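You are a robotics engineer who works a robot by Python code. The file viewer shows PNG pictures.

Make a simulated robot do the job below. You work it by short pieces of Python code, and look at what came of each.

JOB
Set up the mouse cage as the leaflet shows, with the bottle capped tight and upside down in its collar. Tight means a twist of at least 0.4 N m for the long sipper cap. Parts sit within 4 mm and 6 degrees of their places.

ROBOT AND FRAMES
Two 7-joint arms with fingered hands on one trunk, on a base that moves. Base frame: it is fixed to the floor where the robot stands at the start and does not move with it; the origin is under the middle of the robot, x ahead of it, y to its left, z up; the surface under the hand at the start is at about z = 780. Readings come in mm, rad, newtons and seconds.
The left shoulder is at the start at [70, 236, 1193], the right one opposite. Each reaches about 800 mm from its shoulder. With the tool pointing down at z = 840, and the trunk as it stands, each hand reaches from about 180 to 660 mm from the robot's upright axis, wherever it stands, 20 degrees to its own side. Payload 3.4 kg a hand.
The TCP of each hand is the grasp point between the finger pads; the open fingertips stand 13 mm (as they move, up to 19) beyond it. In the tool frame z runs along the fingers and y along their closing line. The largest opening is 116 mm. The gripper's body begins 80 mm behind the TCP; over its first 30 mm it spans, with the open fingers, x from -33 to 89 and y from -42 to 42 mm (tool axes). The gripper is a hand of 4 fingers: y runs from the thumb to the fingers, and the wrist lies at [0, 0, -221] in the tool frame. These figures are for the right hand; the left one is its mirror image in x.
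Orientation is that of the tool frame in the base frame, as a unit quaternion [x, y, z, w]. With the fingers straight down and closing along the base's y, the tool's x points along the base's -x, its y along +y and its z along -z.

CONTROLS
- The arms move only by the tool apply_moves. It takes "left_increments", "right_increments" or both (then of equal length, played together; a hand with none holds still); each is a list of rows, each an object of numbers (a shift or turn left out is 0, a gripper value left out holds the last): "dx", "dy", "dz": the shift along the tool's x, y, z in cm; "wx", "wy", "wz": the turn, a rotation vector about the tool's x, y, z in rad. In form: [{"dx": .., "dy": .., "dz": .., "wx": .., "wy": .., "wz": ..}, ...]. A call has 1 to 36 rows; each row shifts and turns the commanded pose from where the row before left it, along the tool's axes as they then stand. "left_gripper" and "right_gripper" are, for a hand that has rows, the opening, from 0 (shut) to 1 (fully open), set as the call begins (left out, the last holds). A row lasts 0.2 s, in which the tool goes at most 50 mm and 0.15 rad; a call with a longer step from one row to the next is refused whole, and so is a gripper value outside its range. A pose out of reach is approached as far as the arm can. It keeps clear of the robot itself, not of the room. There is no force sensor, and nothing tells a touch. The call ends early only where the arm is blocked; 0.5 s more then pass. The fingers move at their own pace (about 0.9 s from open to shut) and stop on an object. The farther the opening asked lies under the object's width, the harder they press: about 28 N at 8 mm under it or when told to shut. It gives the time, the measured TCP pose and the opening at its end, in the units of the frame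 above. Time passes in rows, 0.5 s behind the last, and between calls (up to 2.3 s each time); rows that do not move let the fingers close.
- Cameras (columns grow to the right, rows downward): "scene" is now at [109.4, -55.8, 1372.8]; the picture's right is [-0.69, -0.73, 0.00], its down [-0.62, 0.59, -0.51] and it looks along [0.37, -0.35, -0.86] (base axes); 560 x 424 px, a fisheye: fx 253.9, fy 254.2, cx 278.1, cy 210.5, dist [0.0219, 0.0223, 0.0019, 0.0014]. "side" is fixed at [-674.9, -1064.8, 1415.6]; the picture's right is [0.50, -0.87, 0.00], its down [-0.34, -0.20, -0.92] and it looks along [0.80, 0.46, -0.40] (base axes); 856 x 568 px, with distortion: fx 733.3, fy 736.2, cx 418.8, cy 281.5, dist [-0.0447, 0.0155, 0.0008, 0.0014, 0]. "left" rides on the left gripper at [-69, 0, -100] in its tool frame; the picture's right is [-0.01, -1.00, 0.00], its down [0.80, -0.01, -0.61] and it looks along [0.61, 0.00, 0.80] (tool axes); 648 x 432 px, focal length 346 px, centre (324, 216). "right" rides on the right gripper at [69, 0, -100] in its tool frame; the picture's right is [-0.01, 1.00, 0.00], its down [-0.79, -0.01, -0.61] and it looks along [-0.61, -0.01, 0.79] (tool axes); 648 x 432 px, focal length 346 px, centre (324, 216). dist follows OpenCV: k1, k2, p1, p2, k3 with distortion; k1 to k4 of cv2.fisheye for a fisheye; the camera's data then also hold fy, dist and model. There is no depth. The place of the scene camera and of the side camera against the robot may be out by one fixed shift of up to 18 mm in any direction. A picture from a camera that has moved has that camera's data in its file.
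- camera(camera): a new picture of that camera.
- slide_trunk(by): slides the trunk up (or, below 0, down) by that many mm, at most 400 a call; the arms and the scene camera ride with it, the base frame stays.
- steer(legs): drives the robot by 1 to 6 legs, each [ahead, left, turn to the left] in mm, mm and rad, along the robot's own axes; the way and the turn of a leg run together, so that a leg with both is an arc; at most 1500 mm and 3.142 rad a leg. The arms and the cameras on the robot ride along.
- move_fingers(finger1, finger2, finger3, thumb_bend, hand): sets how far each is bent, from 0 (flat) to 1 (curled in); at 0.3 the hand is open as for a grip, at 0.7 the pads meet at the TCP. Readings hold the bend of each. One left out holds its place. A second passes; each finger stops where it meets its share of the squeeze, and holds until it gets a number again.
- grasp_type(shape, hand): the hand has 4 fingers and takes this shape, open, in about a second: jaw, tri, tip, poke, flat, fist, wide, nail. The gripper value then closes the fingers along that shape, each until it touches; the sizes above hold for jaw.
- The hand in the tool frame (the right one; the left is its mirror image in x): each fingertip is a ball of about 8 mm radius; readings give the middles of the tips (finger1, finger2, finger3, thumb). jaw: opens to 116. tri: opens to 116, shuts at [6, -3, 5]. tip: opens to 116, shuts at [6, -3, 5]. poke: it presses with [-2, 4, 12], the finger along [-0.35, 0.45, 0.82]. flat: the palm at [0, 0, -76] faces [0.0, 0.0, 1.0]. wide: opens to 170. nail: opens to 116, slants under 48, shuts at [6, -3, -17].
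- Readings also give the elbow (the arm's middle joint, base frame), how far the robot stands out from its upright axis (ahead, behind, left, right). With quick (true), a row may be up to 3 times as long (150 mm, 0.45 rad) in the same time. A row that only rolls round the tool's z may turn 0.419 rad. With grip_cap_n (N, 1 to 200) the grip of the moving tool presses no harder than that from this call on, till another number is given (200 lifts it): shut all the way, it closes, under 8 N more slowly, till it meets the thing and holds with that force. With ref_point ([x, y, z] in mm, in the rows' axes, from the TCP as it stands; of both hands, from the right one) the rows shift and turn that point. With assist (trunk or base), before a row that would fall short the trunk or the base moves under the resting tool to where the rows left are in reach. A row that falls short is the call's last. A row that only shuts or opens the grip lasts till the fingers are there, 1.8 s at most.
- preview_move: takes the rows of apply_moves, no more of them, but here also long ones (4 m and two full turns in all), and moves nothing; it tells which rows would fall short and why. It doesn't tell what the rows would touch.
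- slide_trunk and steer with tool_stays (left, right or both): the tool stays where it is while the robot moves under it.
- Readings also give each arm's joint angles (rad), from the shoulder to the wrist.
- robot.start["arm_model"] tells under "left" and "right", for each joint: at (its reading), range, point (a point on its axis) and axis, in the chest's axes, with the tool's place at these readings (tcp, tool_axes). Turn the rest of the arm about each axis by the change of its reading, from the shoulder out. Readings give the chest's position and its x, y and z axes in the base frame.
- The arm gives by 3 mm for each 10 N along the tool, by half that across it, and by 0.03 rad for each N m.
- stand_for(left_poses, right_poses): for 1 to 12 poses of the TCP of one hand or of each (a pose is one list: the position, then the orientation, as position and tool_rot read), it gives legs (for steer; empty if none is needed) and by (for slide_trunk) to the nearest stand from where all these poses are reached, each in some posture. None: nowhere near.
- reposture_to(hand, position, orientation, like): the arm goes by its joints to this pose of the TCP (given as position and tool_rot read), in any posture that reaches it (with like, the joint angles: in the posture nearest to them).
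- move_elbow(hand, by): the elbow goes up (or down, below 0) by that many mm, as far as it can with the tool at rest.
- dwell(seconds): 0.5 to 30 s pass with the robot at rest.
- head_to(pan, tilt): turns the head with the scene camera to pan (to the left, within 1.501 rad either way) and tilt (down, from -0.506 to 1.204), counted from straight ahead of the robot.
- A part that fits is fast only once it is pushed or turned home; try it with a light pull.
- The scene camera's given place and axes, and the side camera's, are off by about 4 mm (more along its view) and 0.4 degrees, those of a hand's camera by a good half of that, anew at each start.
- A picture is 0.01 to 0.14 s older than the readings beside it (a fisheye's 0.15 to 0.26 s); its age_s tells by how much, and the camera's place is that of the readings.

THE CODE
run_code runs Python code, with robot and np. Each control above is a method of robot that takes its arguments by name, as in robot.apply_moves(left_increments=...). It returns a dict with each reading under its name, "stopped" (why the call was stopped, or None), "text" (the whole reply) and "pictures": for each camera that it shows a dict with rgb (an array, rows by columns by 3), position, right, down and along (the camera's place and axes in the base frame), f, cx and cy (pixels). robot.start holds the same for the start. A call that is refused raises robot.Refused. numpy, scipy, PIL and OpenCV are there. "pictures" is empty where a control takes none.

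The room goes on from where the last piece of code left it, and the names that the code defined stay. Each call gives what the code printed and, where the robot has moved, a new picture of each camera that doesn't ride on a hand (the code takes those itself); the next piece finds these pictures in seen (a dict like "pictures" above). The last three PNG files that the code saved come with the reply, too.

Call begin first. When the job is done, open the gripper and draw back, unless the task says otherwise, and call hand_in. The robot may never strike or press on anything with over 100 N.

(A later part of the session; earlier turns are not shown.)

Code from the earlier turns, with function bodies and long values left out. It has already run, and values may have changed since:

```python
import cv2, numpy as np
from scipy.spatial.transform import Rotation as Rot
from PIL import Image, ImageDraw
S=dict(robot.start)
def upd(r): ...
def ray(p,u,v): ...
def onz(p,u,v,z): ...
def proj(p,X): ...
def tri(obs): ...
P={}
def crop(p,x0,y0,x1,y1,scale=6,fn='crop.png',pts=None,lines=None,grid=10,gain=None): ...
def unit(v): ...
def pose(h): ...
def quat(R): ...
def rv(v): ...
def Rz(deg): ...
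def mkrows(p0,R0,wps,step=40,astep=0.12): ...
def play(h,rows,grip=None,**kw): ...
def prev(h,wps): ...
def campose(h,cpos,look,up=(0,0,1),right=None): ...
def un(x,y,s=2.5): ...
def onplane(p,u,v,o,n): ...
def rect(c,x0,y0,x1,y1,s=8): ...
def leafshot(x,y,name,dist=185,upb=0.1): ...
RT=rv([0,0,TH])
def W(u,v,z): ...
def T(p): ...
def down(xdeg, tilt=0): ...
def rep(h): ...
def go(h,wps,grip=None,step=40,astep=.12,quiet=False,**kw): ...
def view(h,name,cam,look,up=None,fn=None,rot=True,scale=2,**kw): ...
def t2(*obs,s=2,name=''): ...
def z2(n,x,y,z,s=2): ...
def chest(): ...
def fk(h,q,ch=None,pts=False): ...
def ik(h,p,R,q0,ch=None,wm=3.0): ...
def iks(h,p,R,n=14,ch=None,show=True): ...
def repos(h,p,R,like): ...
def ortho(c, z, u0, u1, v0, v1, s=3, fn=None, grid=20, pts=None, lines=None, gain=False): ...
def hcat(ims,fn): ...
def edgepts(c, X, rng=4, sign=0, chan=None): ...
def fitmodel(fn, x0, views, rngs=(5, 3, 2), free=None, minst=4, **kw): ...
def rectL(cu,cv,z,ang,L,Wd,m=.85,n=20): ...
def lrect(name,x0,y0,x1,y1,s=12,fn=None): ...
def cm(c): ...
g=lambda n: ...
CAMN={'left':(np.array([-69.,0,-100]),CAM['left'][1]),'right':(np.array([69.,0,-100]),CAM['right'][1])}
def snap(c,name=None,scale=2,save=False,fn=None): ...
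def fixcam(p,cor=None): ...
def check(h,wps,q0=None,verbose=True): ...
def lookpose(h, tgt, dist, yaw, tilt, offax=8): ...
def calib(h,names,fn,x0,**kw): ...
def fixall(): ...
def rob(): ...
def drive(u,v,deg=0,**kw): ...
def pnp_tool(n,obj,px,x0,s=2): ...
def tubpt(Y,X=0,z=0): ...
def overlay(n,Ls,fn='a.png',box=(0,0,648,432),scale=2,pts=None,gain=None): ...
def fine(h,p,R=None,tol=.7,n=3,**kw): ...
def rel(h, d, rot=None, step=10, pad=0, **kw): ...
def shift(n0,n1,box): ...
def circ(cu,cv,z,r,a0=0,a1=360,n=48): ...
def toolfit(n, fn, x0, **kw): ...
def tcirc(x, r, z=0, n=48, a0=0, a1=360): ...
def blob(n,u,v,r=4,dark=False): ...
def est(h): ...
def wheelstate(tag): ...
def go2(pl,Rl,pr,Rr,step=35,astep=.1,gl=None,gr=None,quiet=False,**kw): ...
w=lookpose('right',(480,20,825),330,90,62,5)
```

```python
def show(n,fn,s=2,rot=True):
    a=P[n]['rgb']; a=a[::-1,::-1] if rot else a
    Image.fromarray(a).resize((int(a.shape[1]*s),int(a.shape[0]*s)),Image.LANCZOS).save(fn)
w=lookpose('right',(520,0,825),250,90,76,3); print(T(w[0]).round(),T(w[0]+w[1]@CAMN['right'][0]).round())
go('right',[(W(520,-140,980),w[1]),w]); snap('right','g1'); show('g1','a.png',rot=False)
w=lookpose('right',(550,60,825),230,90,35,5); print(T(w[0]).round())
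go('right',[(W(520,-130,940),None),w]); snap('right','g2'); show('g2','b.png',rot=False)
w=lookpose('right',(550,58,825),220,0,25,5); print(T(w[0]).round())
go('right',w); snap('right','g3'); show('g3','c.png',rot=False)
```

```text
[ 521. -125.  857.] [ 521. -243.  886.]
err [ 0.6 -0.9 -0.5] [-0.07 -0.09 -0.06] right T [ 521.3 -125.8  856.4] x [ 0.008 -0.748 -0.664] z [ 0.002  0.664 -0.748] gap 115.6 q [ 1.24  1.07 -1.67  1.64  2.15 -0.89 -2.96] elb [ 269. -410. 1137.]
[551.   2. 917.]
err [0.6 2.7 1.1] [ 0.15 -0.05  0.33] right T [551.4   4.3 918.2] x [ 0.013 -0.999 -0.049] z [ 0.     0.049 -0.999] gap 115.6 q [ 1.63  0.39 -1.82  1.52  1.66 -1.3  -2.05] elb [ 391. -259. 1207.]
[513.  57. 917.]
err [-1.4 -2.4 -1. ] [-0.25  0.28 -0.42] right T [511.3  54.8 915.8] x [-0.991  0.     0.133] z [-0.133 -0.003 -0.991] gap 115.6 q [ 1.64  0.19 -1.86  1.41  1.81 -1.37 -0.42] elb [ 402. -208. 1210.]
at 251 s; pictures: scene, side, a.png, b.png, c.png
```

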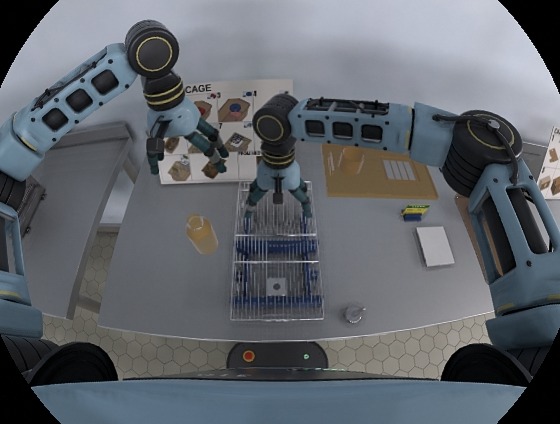

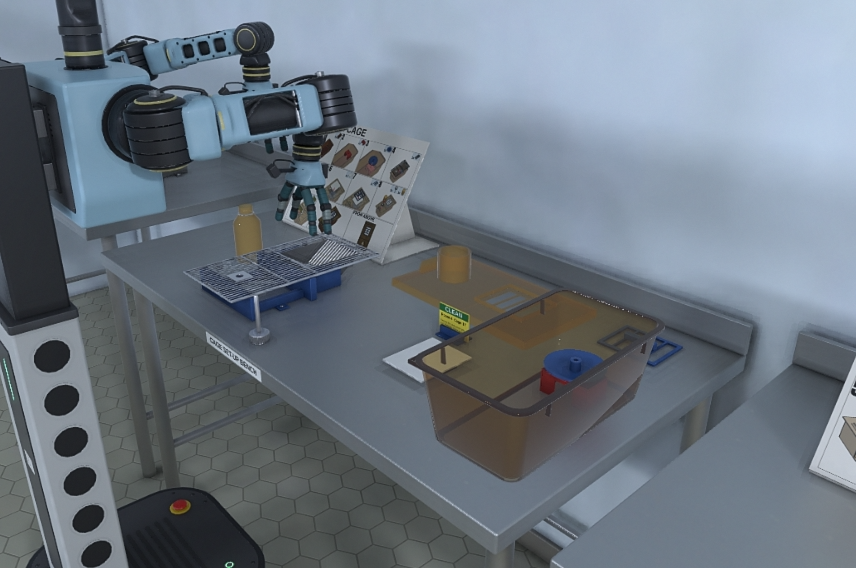

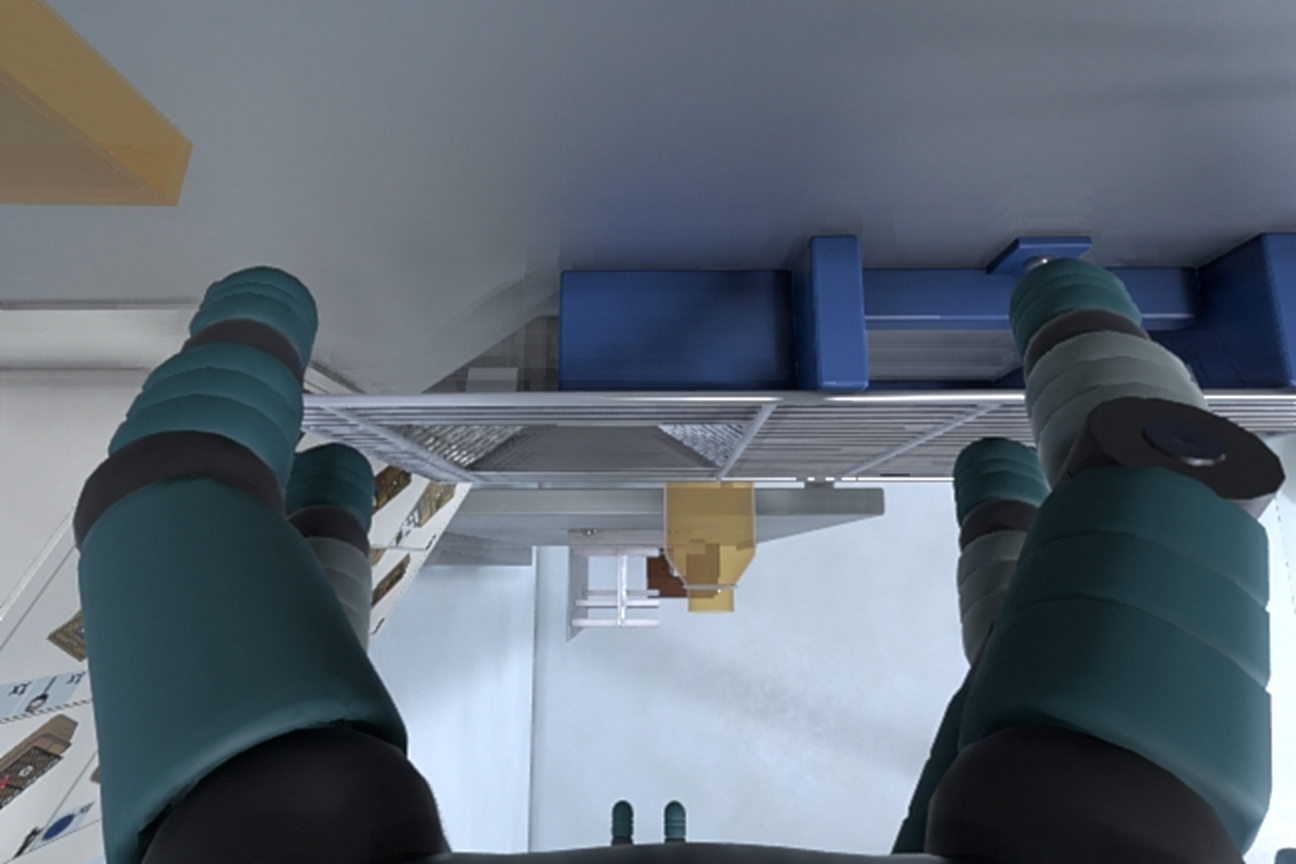

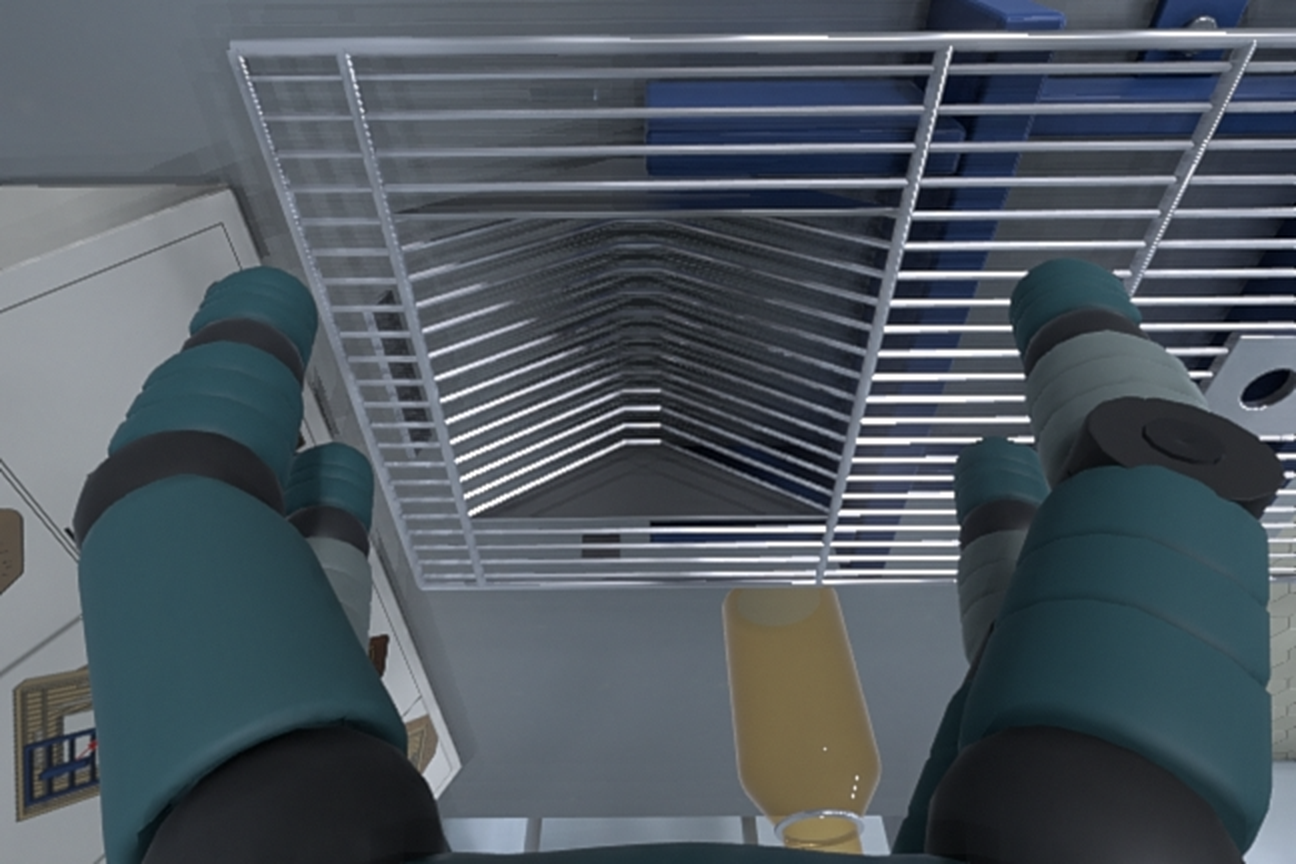

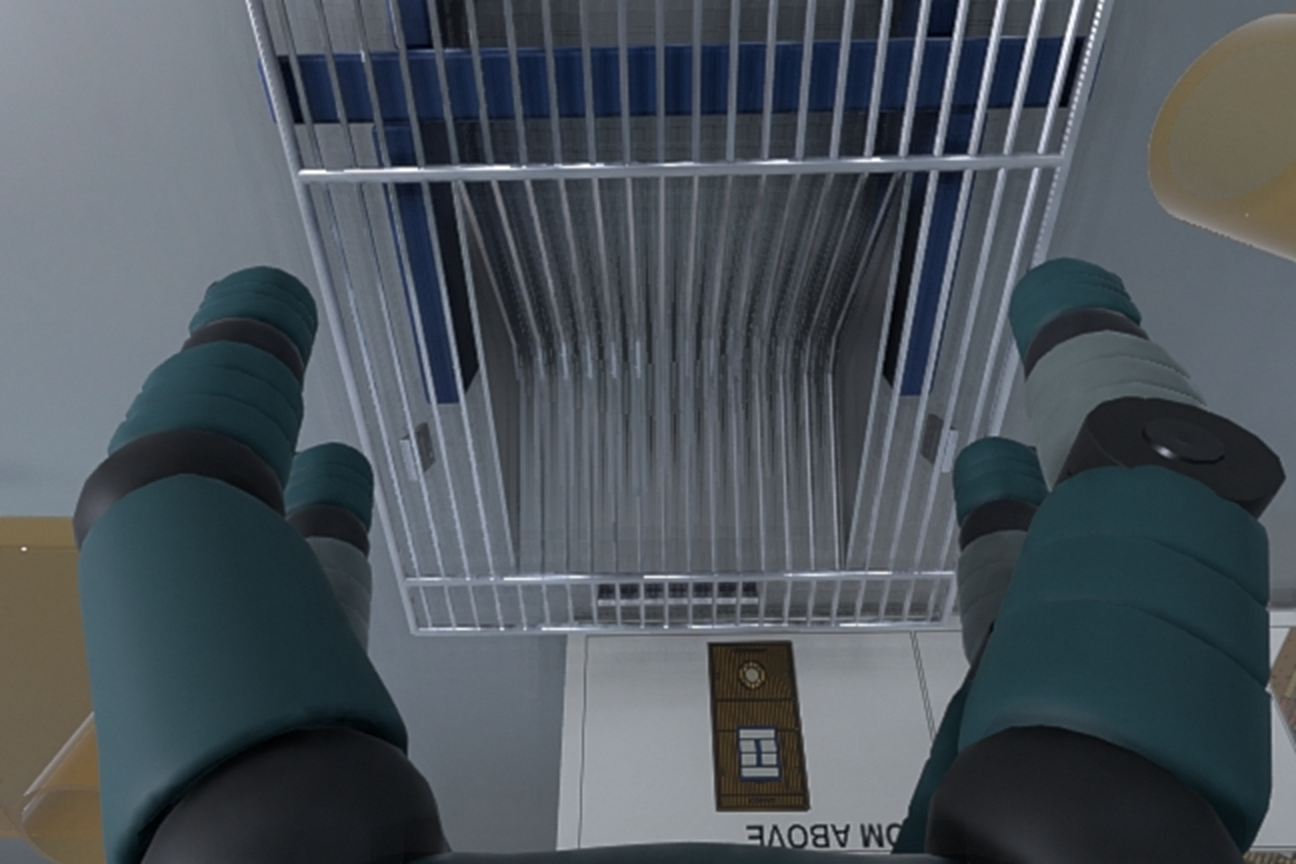

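```python
t2(('g2',236,47),('g3',414,631),('a5',441,636),('a3',403,758),name='FR')
t2(('g2',421,586),('a5',907,641),('a3',768,714),name='FL')
t2(('a2',412,44),('a4',251,260),('a6',976,203),name='NR')
t2(('a1',490,112),('a2',910,38),('a4',449,177),('h1',461,457),('h2',486,480),name='NL')
t2(('g2',947,46),('g3',298,176),('g1',773,400),('a5',422,252),name='bar2 R')
t2(('g2',820,583),('g3',1063,160),('a5',921,240),name='bar2 L')
t2(('g2',343,52),('g3',405,580),('g1',312,400),name='bar3 R')
t2(('g2',904,211),('g3',453,175),name='plate R near')
t2(('g2',394,214),('g3',517,579),name='plate R far')
t2(('g2',832,519),('g3',911,165),name='plate L near')
t2(('g2',472,517),('g3',845,575),name='plate L far')
t2(('g2',661,441),('g3',838,335),name='bottom L near')
t2(('g2',623,441),('g3',833,372),name='bottom L far')
t2(('g2',582,534),('g3',938,464),name='tab L bottom far')
t2(('g2',620,534),('g3',927,415),name='tab L bottom near')
t2(('g1',467,367),('g3',434,462),name='tab R bottom far')
t2(('g1',518,367),('g3',428,423),name='tab R bottom near')
t2(('a1',237,316),('a2',664,233),('a3',552,189),('h1',647,640),('g2',1268,390),name='hole')
t2(('a1',155,147),('a2',588,76),('h1',524,695),name='near tab top R')
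t2(('a1',324,167),('a2',731,95),('h1',518,578),name='near tab bot L')
crop(P['g3'],185,190,255,260,14,'a.png',gain=True); crop(P['g1'],200,160,300,220,12,'b.png',gain=True)
```

```text
FR [647.7 -39.4 833.8] [-0.4 -1.9] [-2.   0.9] [ 1.2 -0.6] [ 1.2 -0. ]
FL [646.4 160.3 834. ] [-0.2 -0.2] [ 1.4 -0.3] [-0.8  0.2]
NR [279.2 -42.8 829.5] [0.1 1.8] [-0.3 -0.6] [ 0.3 -0.9]
NL [277.5 157.1 832.1] [ 0.9 -0.7] [-1.3  0.3] [-1.9 -1. ] [ 1.  -0.2] [ 0.  -1.8]
bar2 R [484.  -40.2 832.2] [-0.4 -2.1] [-0.2  1.6] [1.  0.7] [ 1.3 -0.6]
bar2 L [481.4 158.2 834.5] [-0.7 -0. ] [-2.1  1.8] [ 1.1 -2. ]
bar3 R [625.4 -37.9 830.5] [-1.8 -2. ] [0.4 1.2] [ 2.6 -0.6]
plate R near [483.5   0.7 831.2] [ 0.1 -0. ] [0. 0.]
plate R far [622.6   2.8 831. ] [-1.3  1.3] [-0.7 -1.1]
plate L near [481.9 120.9 832.9] [ 0.3 -0.2] [0.3 0.5]
plate L far [620.  121.4 832.8] [-1.   1.2] [-0.8 -1.4]
bottom L near [546.5 120.6 788.3] [-0.1  0.2] [-0.1 -0.2]
bottom L far [562.5 121.4 786.8] [ 0.3 -0.3] [0.3 0.5]
tab L bottom far [582.  152.3 815.8] [-2.1  2.7] [-2.3 -3.4]
tab L bottom near [563.7 145.7 818.6] [ 0.1 -0.1] [0.1 0.2]
tab R bottom far [582.8 -24.5 816.3] [ 0.5 -0.3] [-0.   0.6]
tab R bottom near [566.4 -23.8 816.4] [-0.1  0.1] [ 0.  -0.1]
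hole [353.5  58.7 834.3] [-0.  -0.6] [ 0.3 -0.3] [ 0.6 -2.7] [1.8 1.5] [-2.2  0.1]
near tab top R [289.7  27.9 828. ] [0.4 0. ] [-0.1 -0.2] [0.1 0.2]
near tab bot L [293.1  87.6 817.4] [ 0.9 -1.2] [-0.4 -0.8] [1.7 0.2]
at 251 s; pictures: a.png, b.png
```

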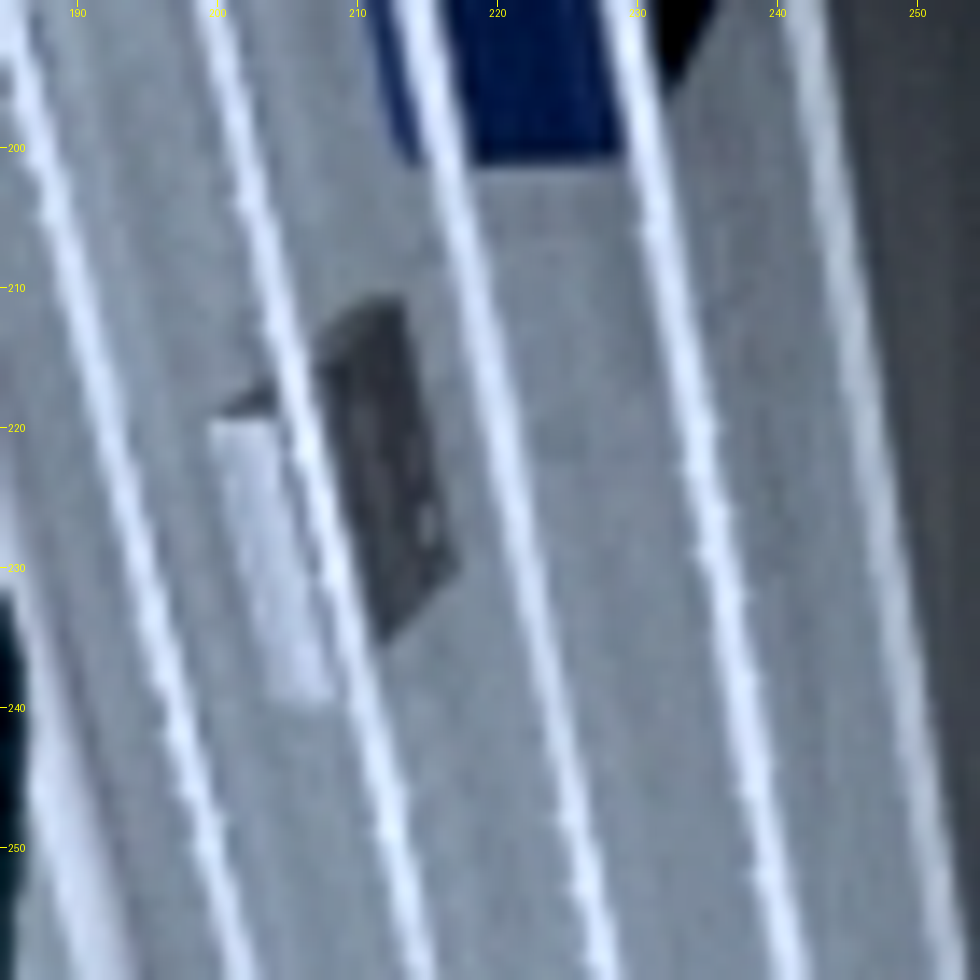

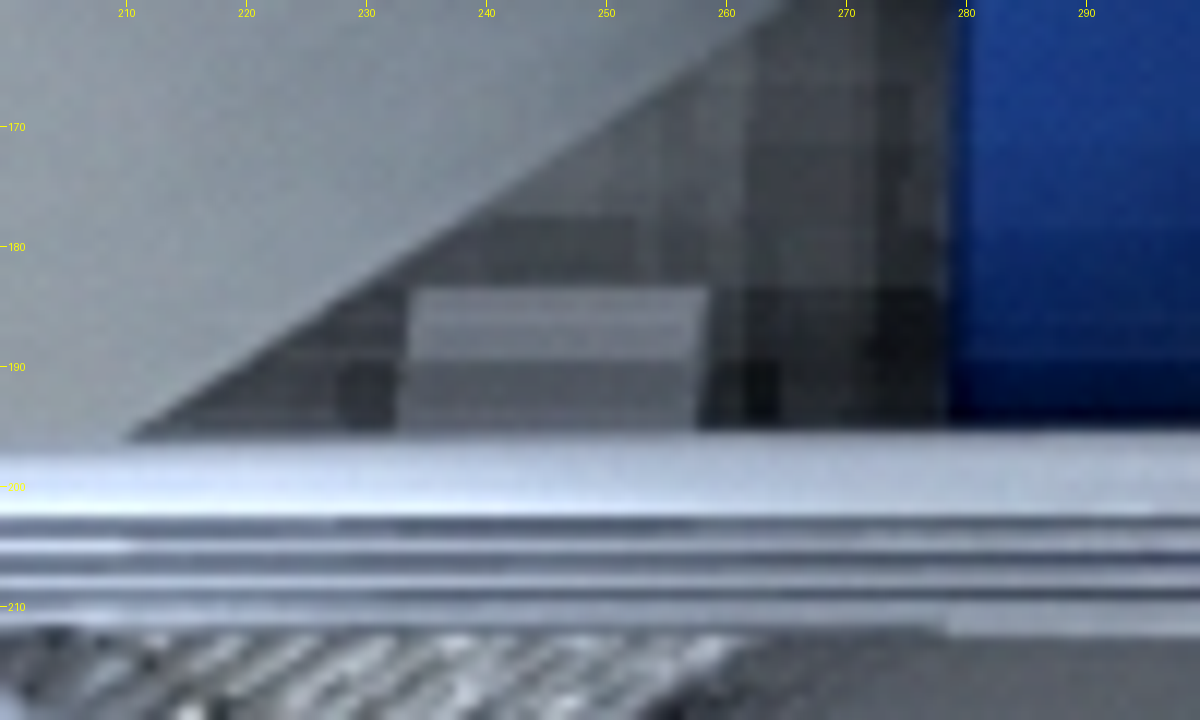

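```python
go('right',(W(480,-60,1000),down(180)))
drive(-10,58)
LA=0.5; LCn=np.array([463,59.3])
def lidpt(Y,Vv,z,c=None,a=None):
    c=LCn if c is None else c; a=np.radians(LA if a is None else a); return W(c[0]+Y*np.cos(a)-Vv*np.sin(a),c[1]+Y*np.sin(a)+Vv*np.cos(a),z)
print(check('left',[(lidpt(70,81,980),down(LA)),(lidpt(70,81,830),down(LA))]),check('right',[(lidpt(70,-81,980),down(180+LA)),(lidpt(70,-81,830),down(180+LA))]))
go2(lidpt(70,81,990),down(LA),lidpt(70,-81,990),down(180+LA),gl=0.55,gr=0.55)
go2(lidpt(70,81,880),down(LA),lidpt(70,-81,880),down(180+LA),step=20)
snap('left','g4');snap('right','g5')
def lidlines(c,a,z=832.5):
    f=lambda Y,Vv:T(lidpt(Y,Vv,z,c,a))
    return [[f(-184.5,100),f(184.5,100),f(184.5,-100),f(-184.5,-100),f(-184.5,100)],[f(20,60),f(159,60),f(159,-60),f(20,-60),f(20,60)]]
def dens(Ls,n=12): return [np.concatenate([np.linspace(L[i],L[i+1],n) for i in range(len(L)-1)]) for L in Ls]
def overlay(n,Ls,fn='a.png',box=(0,0,648,432),scale=2,pts=None,gain=None):
    c=P[n]; out=[]
    for L in Ls:
        X=np.array(L)@RT.T; ok=(X-c['position'])@c['along']>25
        if ok.sum()>1: out.append(np.atleast_2d(proj(c,X[ok])))
    return crop(c,*box,scale,fn,lines=out,pts=None if pts is None else proj(c,np.array(pts)@RT.T),grid=20,gain=gain)
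overlay('g4',dens(lidlines(LCn,LA)),'a.png');overlay('g5',dens(lidlines(LCn,LA)),'b.png')
```

```text
err [ 1.5 -0.1 -0.6] [ 0.28 -0.3   0.39] right T [481.5 -60.1 999.4] x [-1.    -0.007 -0.005] z [ 0.005  0.005 -1.   ] gap 115.6 q [ 1.87  0.68 -1.83  1.96  1.76 -1.42 -0.36] elb [ 348. -332. 1259.]
robot [-10.1  55.1  -0.6] [508.0, 263.0, 478.0, 453.0]
  chk [532. 141. 980.] [ 1.65  0.37 -1.68  1.29  1.66 -1.52 -0.64] m 0.49 e 0.0
  chk [532. 141. 830.] [ 1.26  0.31 -1.56  1.14  1.33 -1.38 -0.7 ] m 0.63 e 0.0
  chk [534. -21. 980.] [ 1.64  0.32 -1.67  1.24  1.66 -1.52 -0.68] m 0.49 e 0.0
  chk [534. -21. 830.] [ 1.26  0.26 -1.55  1.09  1.33 -1.38 -0.74] m 0.63 e 0.0
(np.float64(0.4630099456395864), np.float64(0.014427518691356426)) (np.float64(0.48868124698420257), np.float64(0.015261613895572592))
err [ 0.9 -2.4 -0.5] left T [533.2 138.6 989.5] x [ 1.     0.009 -0.003] z [-0.003  0.006 -1.   ] gap 60.2 q [ 1.56  0.38 -1.5   1.31  1.54 -1.63 -0.62] elb [ 329.  368. 1193.]
err [ 1.6  1.6 -0.7] right T [535.3 -19.5 989.3] x [-1.    -0.007  0.002] z [-0.002 -0.    -1.   ] gap 51.5 q [ 1.76  0.31 -1.8   1.26  1.79 -1.46 -0.68] elb [ 327. -239. 1239.]
err [ 2.7  0.5 -2.4] left T [535.  141.4 877.6] x [ 1.     0.009 -0.002] z [-0.002 -0.002 -1.   ] gap 64.2 q [ 1.37  0.37 -1.59  1.26  1.42 -1.43 -0.65] elb [ 326.  363. 1148.]
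err [ 2.5 -1.4 -1.3] right T [536.2 -22.5 878.7] x [-1.    -0.007  0.   ] z [ 0.  0. -1.] gap 63.4 q [ 1.55  0.28 -1.88  1.21  1.67 -1.27 -0.68] elb [ 329. -233. 1187.]
at 258 s; pictures: scene, side, a.png, b.png
```

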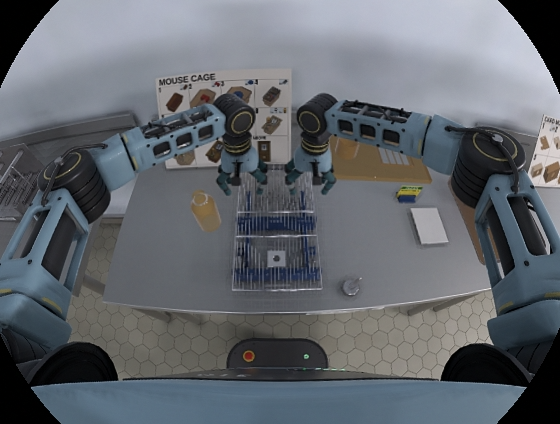

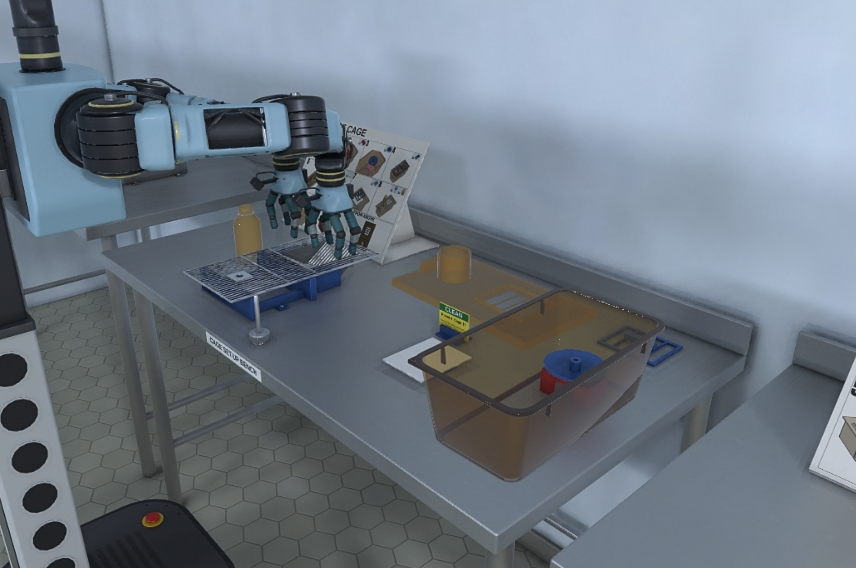

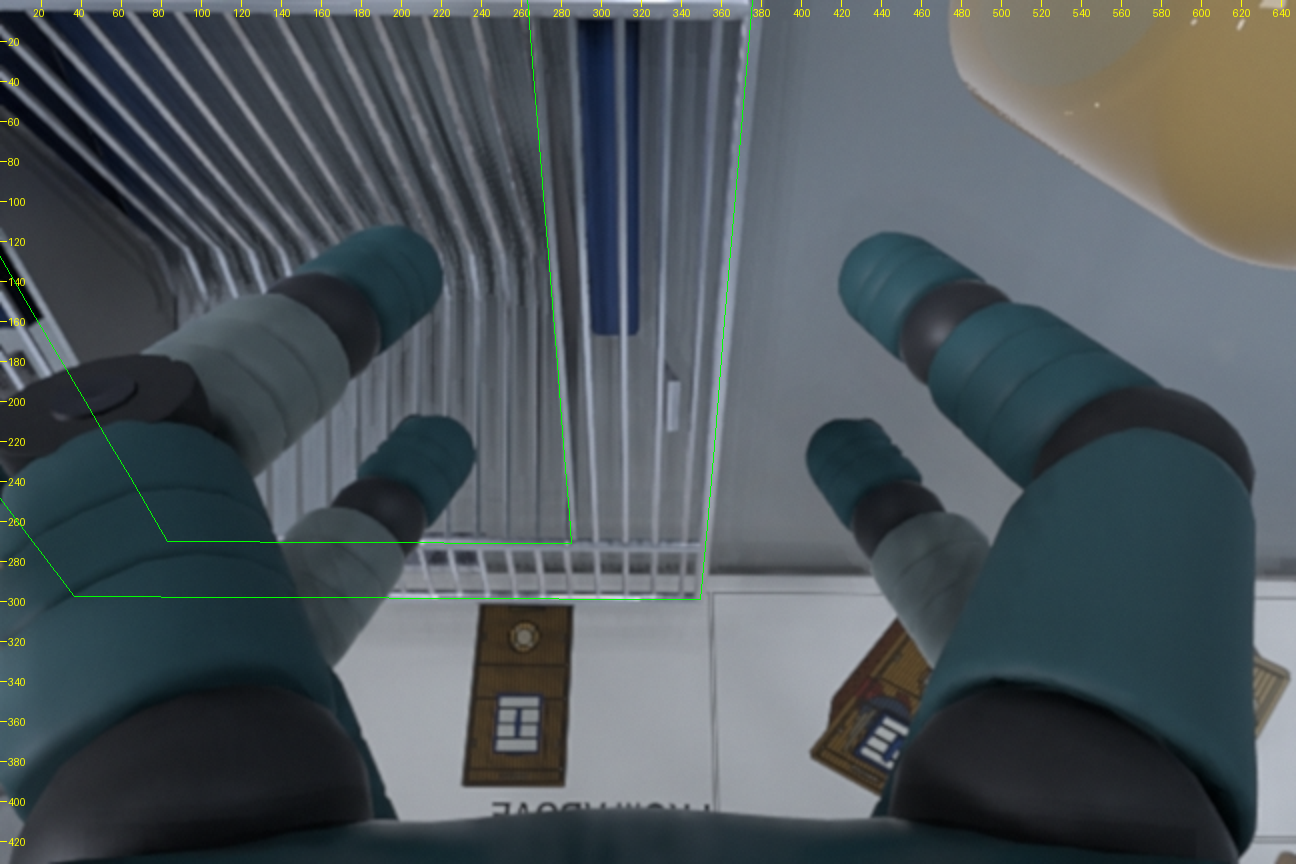

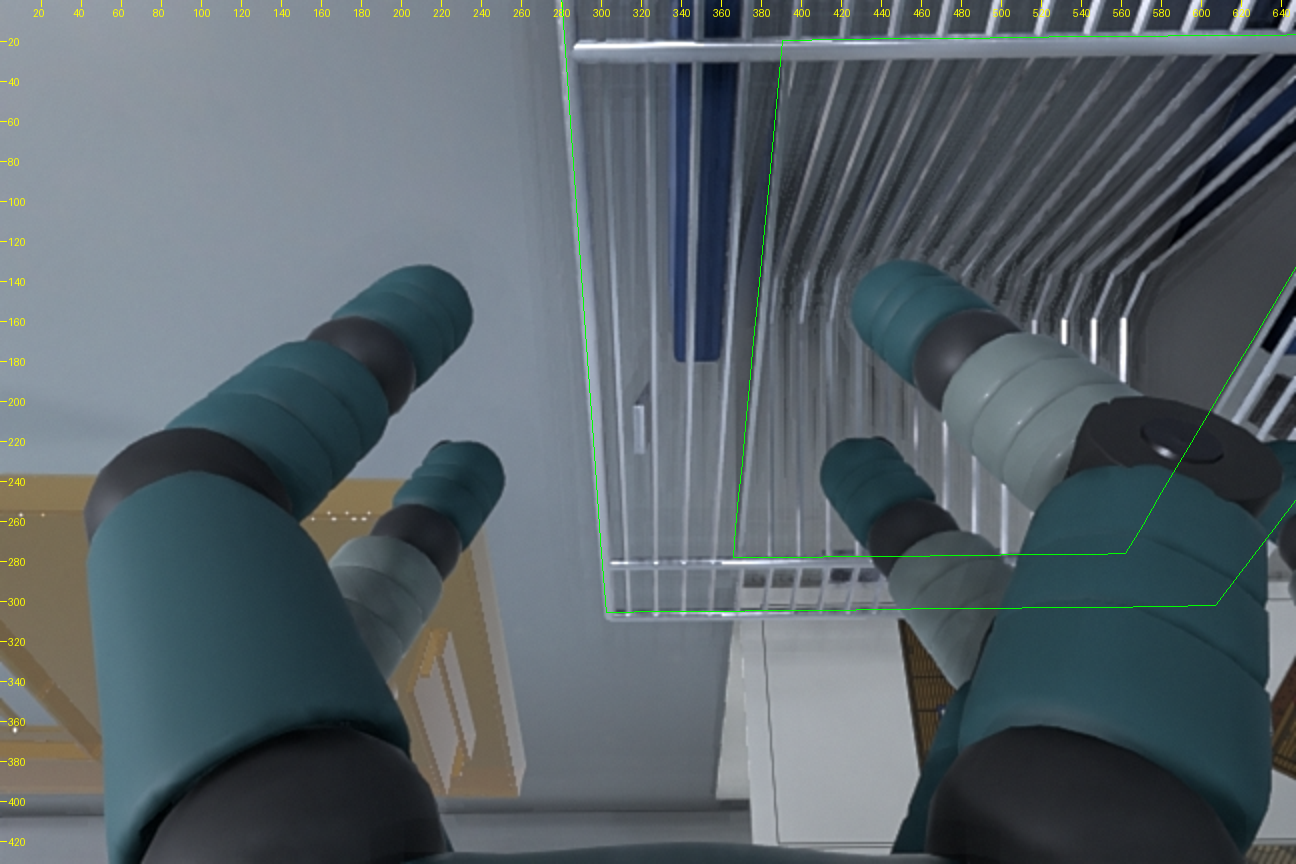

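```python
LCn=np.array([464,59.3])
go2(lidpt(71,81,845),down(LA),lidpt(71,-81,845),down(180+LA),step=15,quiet=True)
go2(lidpt(71,80.8,830),down(LA),lidpt(71,-80.8,830),down(180+LA),step=5)
go2(lidpt(71,80.8,830),down(LA),lidpt(71,-80.8,830),down(180+LA),step=5)
snap('left','g6');snap('right','g7')
hcat([Image.fromarray(P[n]['rgb'][::-1,::-1]) for n in('g6','g7')],'a.png')
```

```text
err [ 1.  -0.7  0.9] left T [535.3 140.  830.9] x [ 1.     0.009 -0.002] z [-0.002 -0.002 -1.   ] gap 64.2 q [ 1.31  0.33 -1.61  1.18  1.38 -1.36 -0.67] elb [ 324.  353. 1119.]
err [ 1.1  0.3 -0.2] right T [536.8 -20.6 829.8] x [-1.    -0.009  0.004] z [-0.004 -0.001 -1.   ] gap 63.4 q [ 1.47  0.24 -1.89  1.11  1.63 -1.22 -0.71] elb [ 328. -221. 1157.]
err [-0.7  0.1 -0.8] left T [533.6 140.8 829.2] x [ 1.     0.009 -0.002] z [-0.002 -0.002 -1.   ] gap 64.2 q [ 1.3   0.34 -1.61  1.19  1.38 -1.36 -0.67] elb [ 320.  352. 1123.]
err [1.  1.  0.9] right T [536.7 -19.9 830.9] x [-1.    -0.009 -0.006] z [ 0.006  0.001 -1.   ] gap 63.4 q [ 1.47  0.24 -1.89  1.13  1.62 -1.22 -0.7 ] elb [ 327. -221. 1157.]
at 261 s; pictures: scene, side, a.png
```

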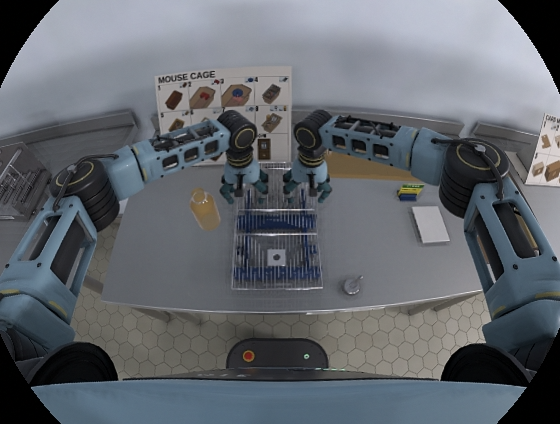

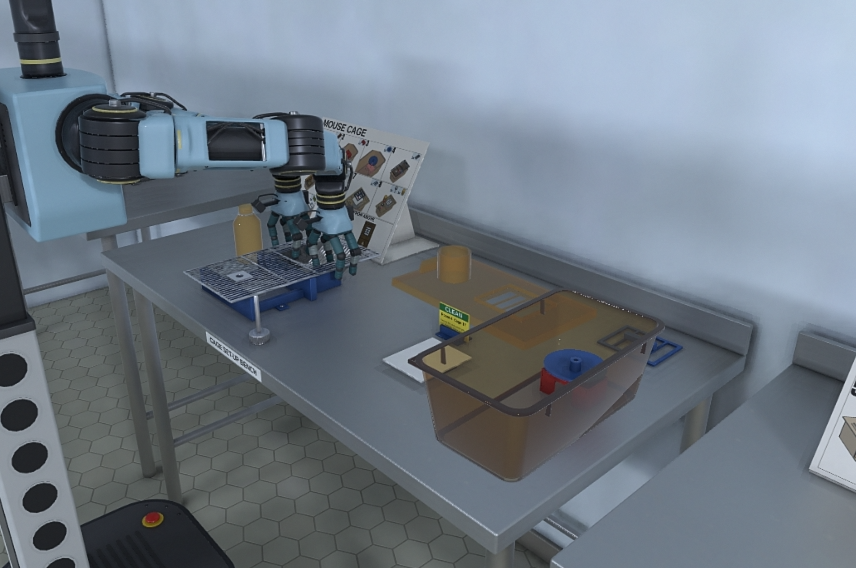

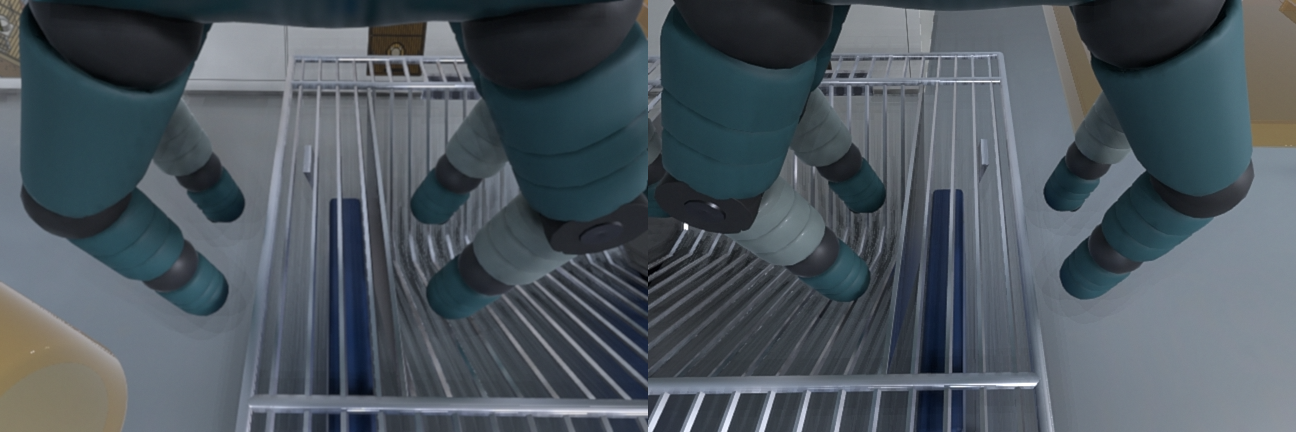

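```python
def rel2(d,rot=(0,0,0),ctr=None,step=8,astep=.03,pad=0,**kw):
    a,A=pose('left'); b,B=pose('right'); c=(a+b)/2 if ctr is None else ctr; Q=rv(W(*np.radians(rot))); dd=W(*d)
    r=go2(c+Q@(a-c)+dd,Q@A,c+Q@(b-c)+dd,Q@B,step=step,astep=astep,quiet=True,**kw)
    a1,A1=pose('left'); b1,B1=pose('right')
    print('rel2',d,rot,'L',T(a1).round(1),'R',T(b1).round(1),'dist %.1f'%np.linalg.norm(a1-b1),'gaps',S['left_finger_gap'],S['right_finger_gap'],'zax',T(A1[:,2]).round(3),T(B1[:,2]).round(3)); return r
upd(robot.apply_moves(left_increments=[dict(dx=0)],right_increments=[dict(dx=0)],left_gripper=0.1,right_gripper=0.1,grip_cap_n=24))
upd(robot.dwell(seconds=.5)); rep('left');rep('right'); print(S['left_fingertips'],S['right_fingertips'])
snap('left','g8');snap('right','g9'); snap('side','d2')
rel2((0,0,10),step=3)
snap('left','g10');snap('right','g11'); snap('side','d3')
print(shift('g8','g10',(250,0,400,60)),shift('g8','g10',(250,330,400,390)),shift('g9','g11',(250,20,400,80)),shift('g9','g11',(250,330,400,390)))
hcat([Image.fromarray(P[n]['rgb'][::-1,::-1]) for n in('g10','g11')],'a.png')
crop(P['d3'],170,200,400,330,5,'b.png',grid=20)
```

```text
left T [535.1 139.4 830.8] x [1.    0.013 0.004] z [ 0.005 -0.028 -1.   ] gap 32.3 q [ 1.3   0.35 -1.6   1.21  1.38 -1.34 -0.67] elb [ 322.  359. 1120.]
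right T [536.1 -18.  828.7] x [-1.    -0.009 -0.004] z [ 0.003  0.029 -1.   ] gap 32.1 q [ 1.46  0.26 -1.88  1.14  1.63 -1.2  -0.71] elb [ 326. -227. 1155.]
[[-18.7, 23.5, 4.2], [18.8, 24.2, 4.4], [19.5, -21.5, 3.8], [-18.2, -23.1, 3.2]] [[18.7, 25.1, 4.2], [-20.1, 26.2, 3.8], [-18.9, -22.8, 4.9], [18.9, -22.4, 4.3]]
rel2 (0, 0, 10) (0, 0, 0) L [533.9 140.1 838.9] R [537.  -19.1 839.4] dist 159.2 gaps 32.4 32.6 zax [ 0.01  -0.025 -1.   ] [ 0.007  0.03  -1.   ]
[-0.09 -1.13] [0.39 1.9 ] [-0.97 -0.31] [0.35 2.21]
at 264 s; pictures: scene, side, a.png, b.png
```

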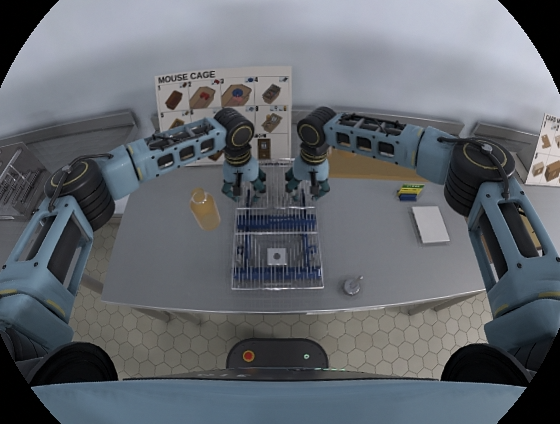

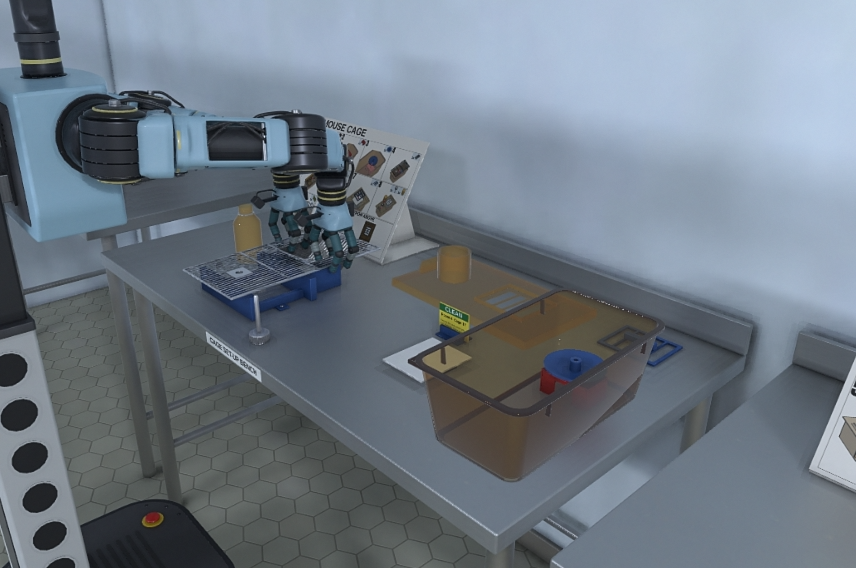

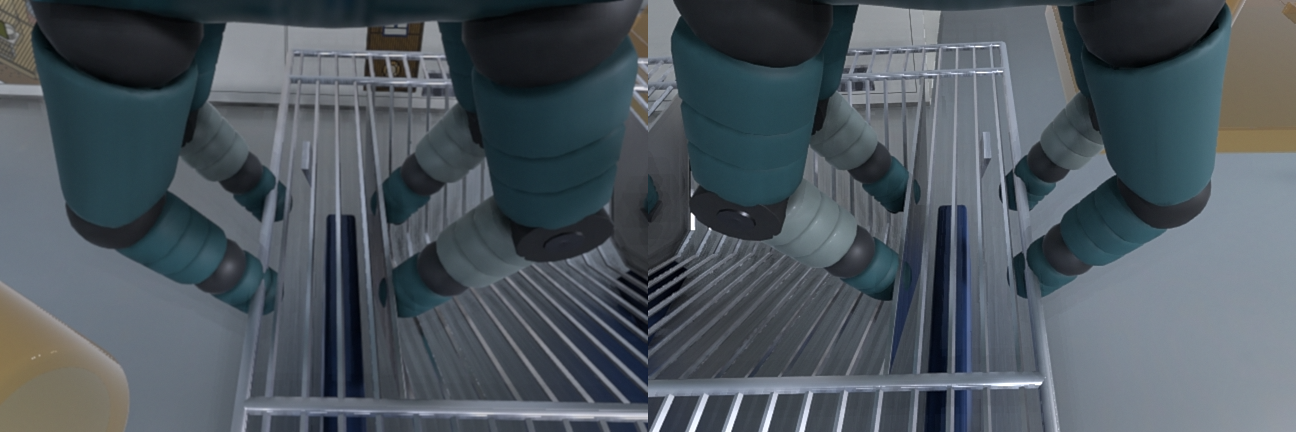

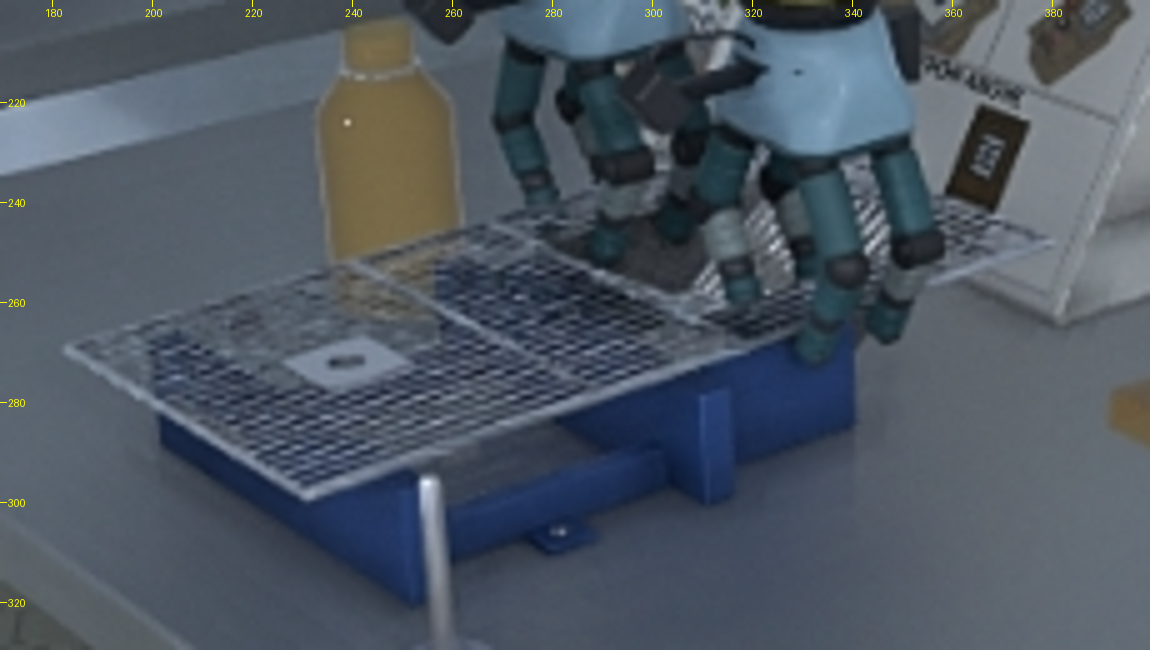

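```python
rel2((0,0,55),step=7)
snap('left','g12');snap('right','g13')
rel2((-10,0,105),step=15)
snap('left','g14');snap('right','g15'); snap('side','d4')
hcat([Image.fromarray(P[n]['rgb'][::-1,::-1]) for n in('g14','g15')],'a.png')
crop(P['d4'],150,130,420,330,4,'b.png',grid=20)
```

```text
rel2 (0, 0, 55) (0, 0, 0) L [534.9 138.7 894.3] R [536.9 -18.8 894.8] dist 157.5 gaps 32.4 32.6 zax [ 0.011 -0.027 -1.   ] [ 0.009  0.032 -0.999]
rel2 (-10, 0, 105) (0, 0, 0) L [524.3 138.8 997.2] R [528.1 -16.4 999.3] dist 155.2 gaps 33.0 33.1 zax [ 0.01  -0.025 -1.   ] [ 0.011  0.032 -0.999]
at 268 s; pictures: scene, side, a.png, b.png
```

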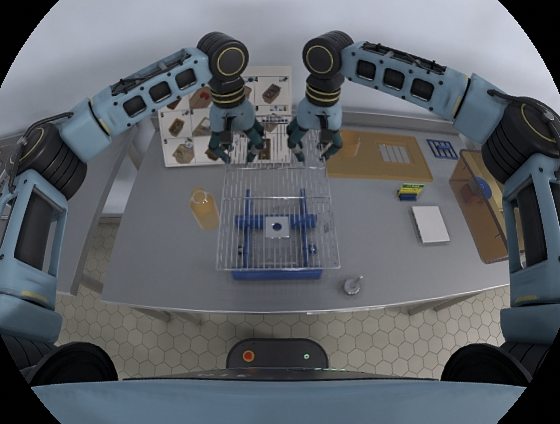

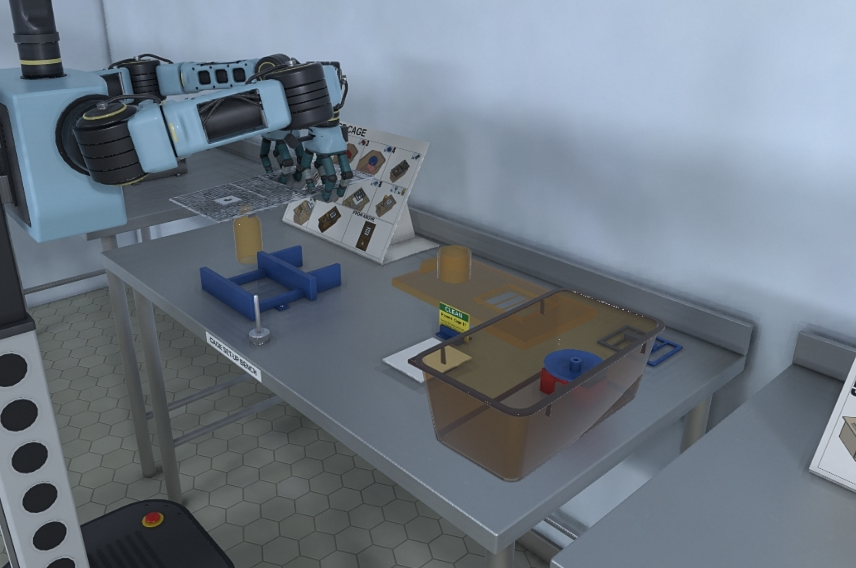

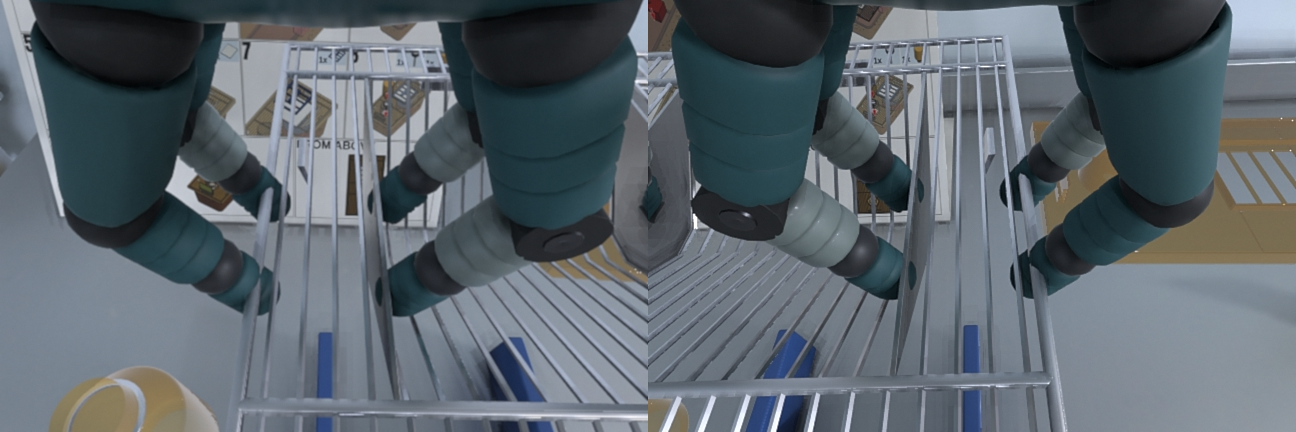

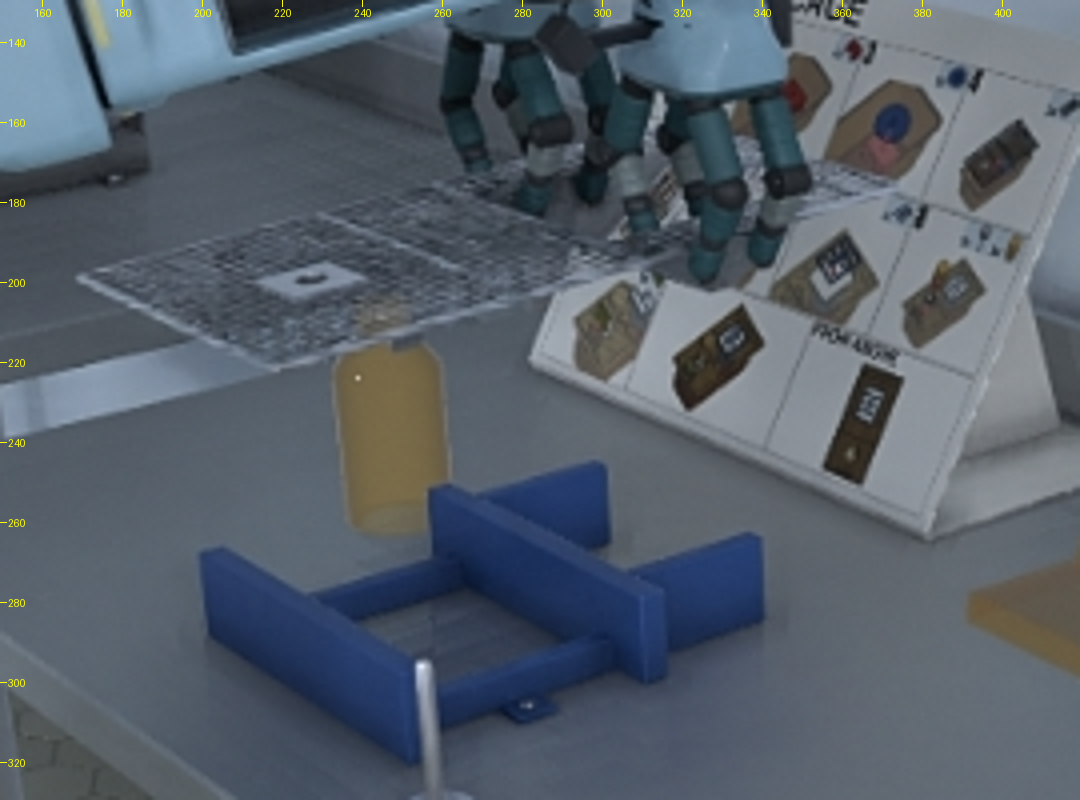

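```python
for a,b,fn in(('g10','g14','a.png'),('g11','g15','b.png')):
    ims=[]
    for n in(a,b):
        c=P[n]; ims.append(crop(c,230,0,440,432,3,'t.png',grid=20))
    hcat(ims,fn)
# side camera offset from known lid corners at rest
d=P['d0']
for nm,X,(u,v) in(('NL',(278.5,157.5,832),(183.3,271)),('NR',(280,-42.3,832),(230.5,301)),('FR',(649,-39,832),(378.5,252.5))):
    print(nm,proj(d,W(*X)).round(1),(u,v))
print([proj(P['d4'],W(268.5,-42.3,z)).round(1) for z in(1000,990,980)],proj(P['d4'],W(639,-39,1003)).round(1))
```

```text
NL [187.8 268.5] (183.3, 271)
NR [235.1 298. ] (230.5, 301)
FR [383.3 251. ] (378.5, 252.5)
[array([220.4, 215.2]), array([221. , 220.5]), array([221.5, 225.7])] [378.2 176.5]
at 268 s; pictures: a.png, t.png, b.png
```

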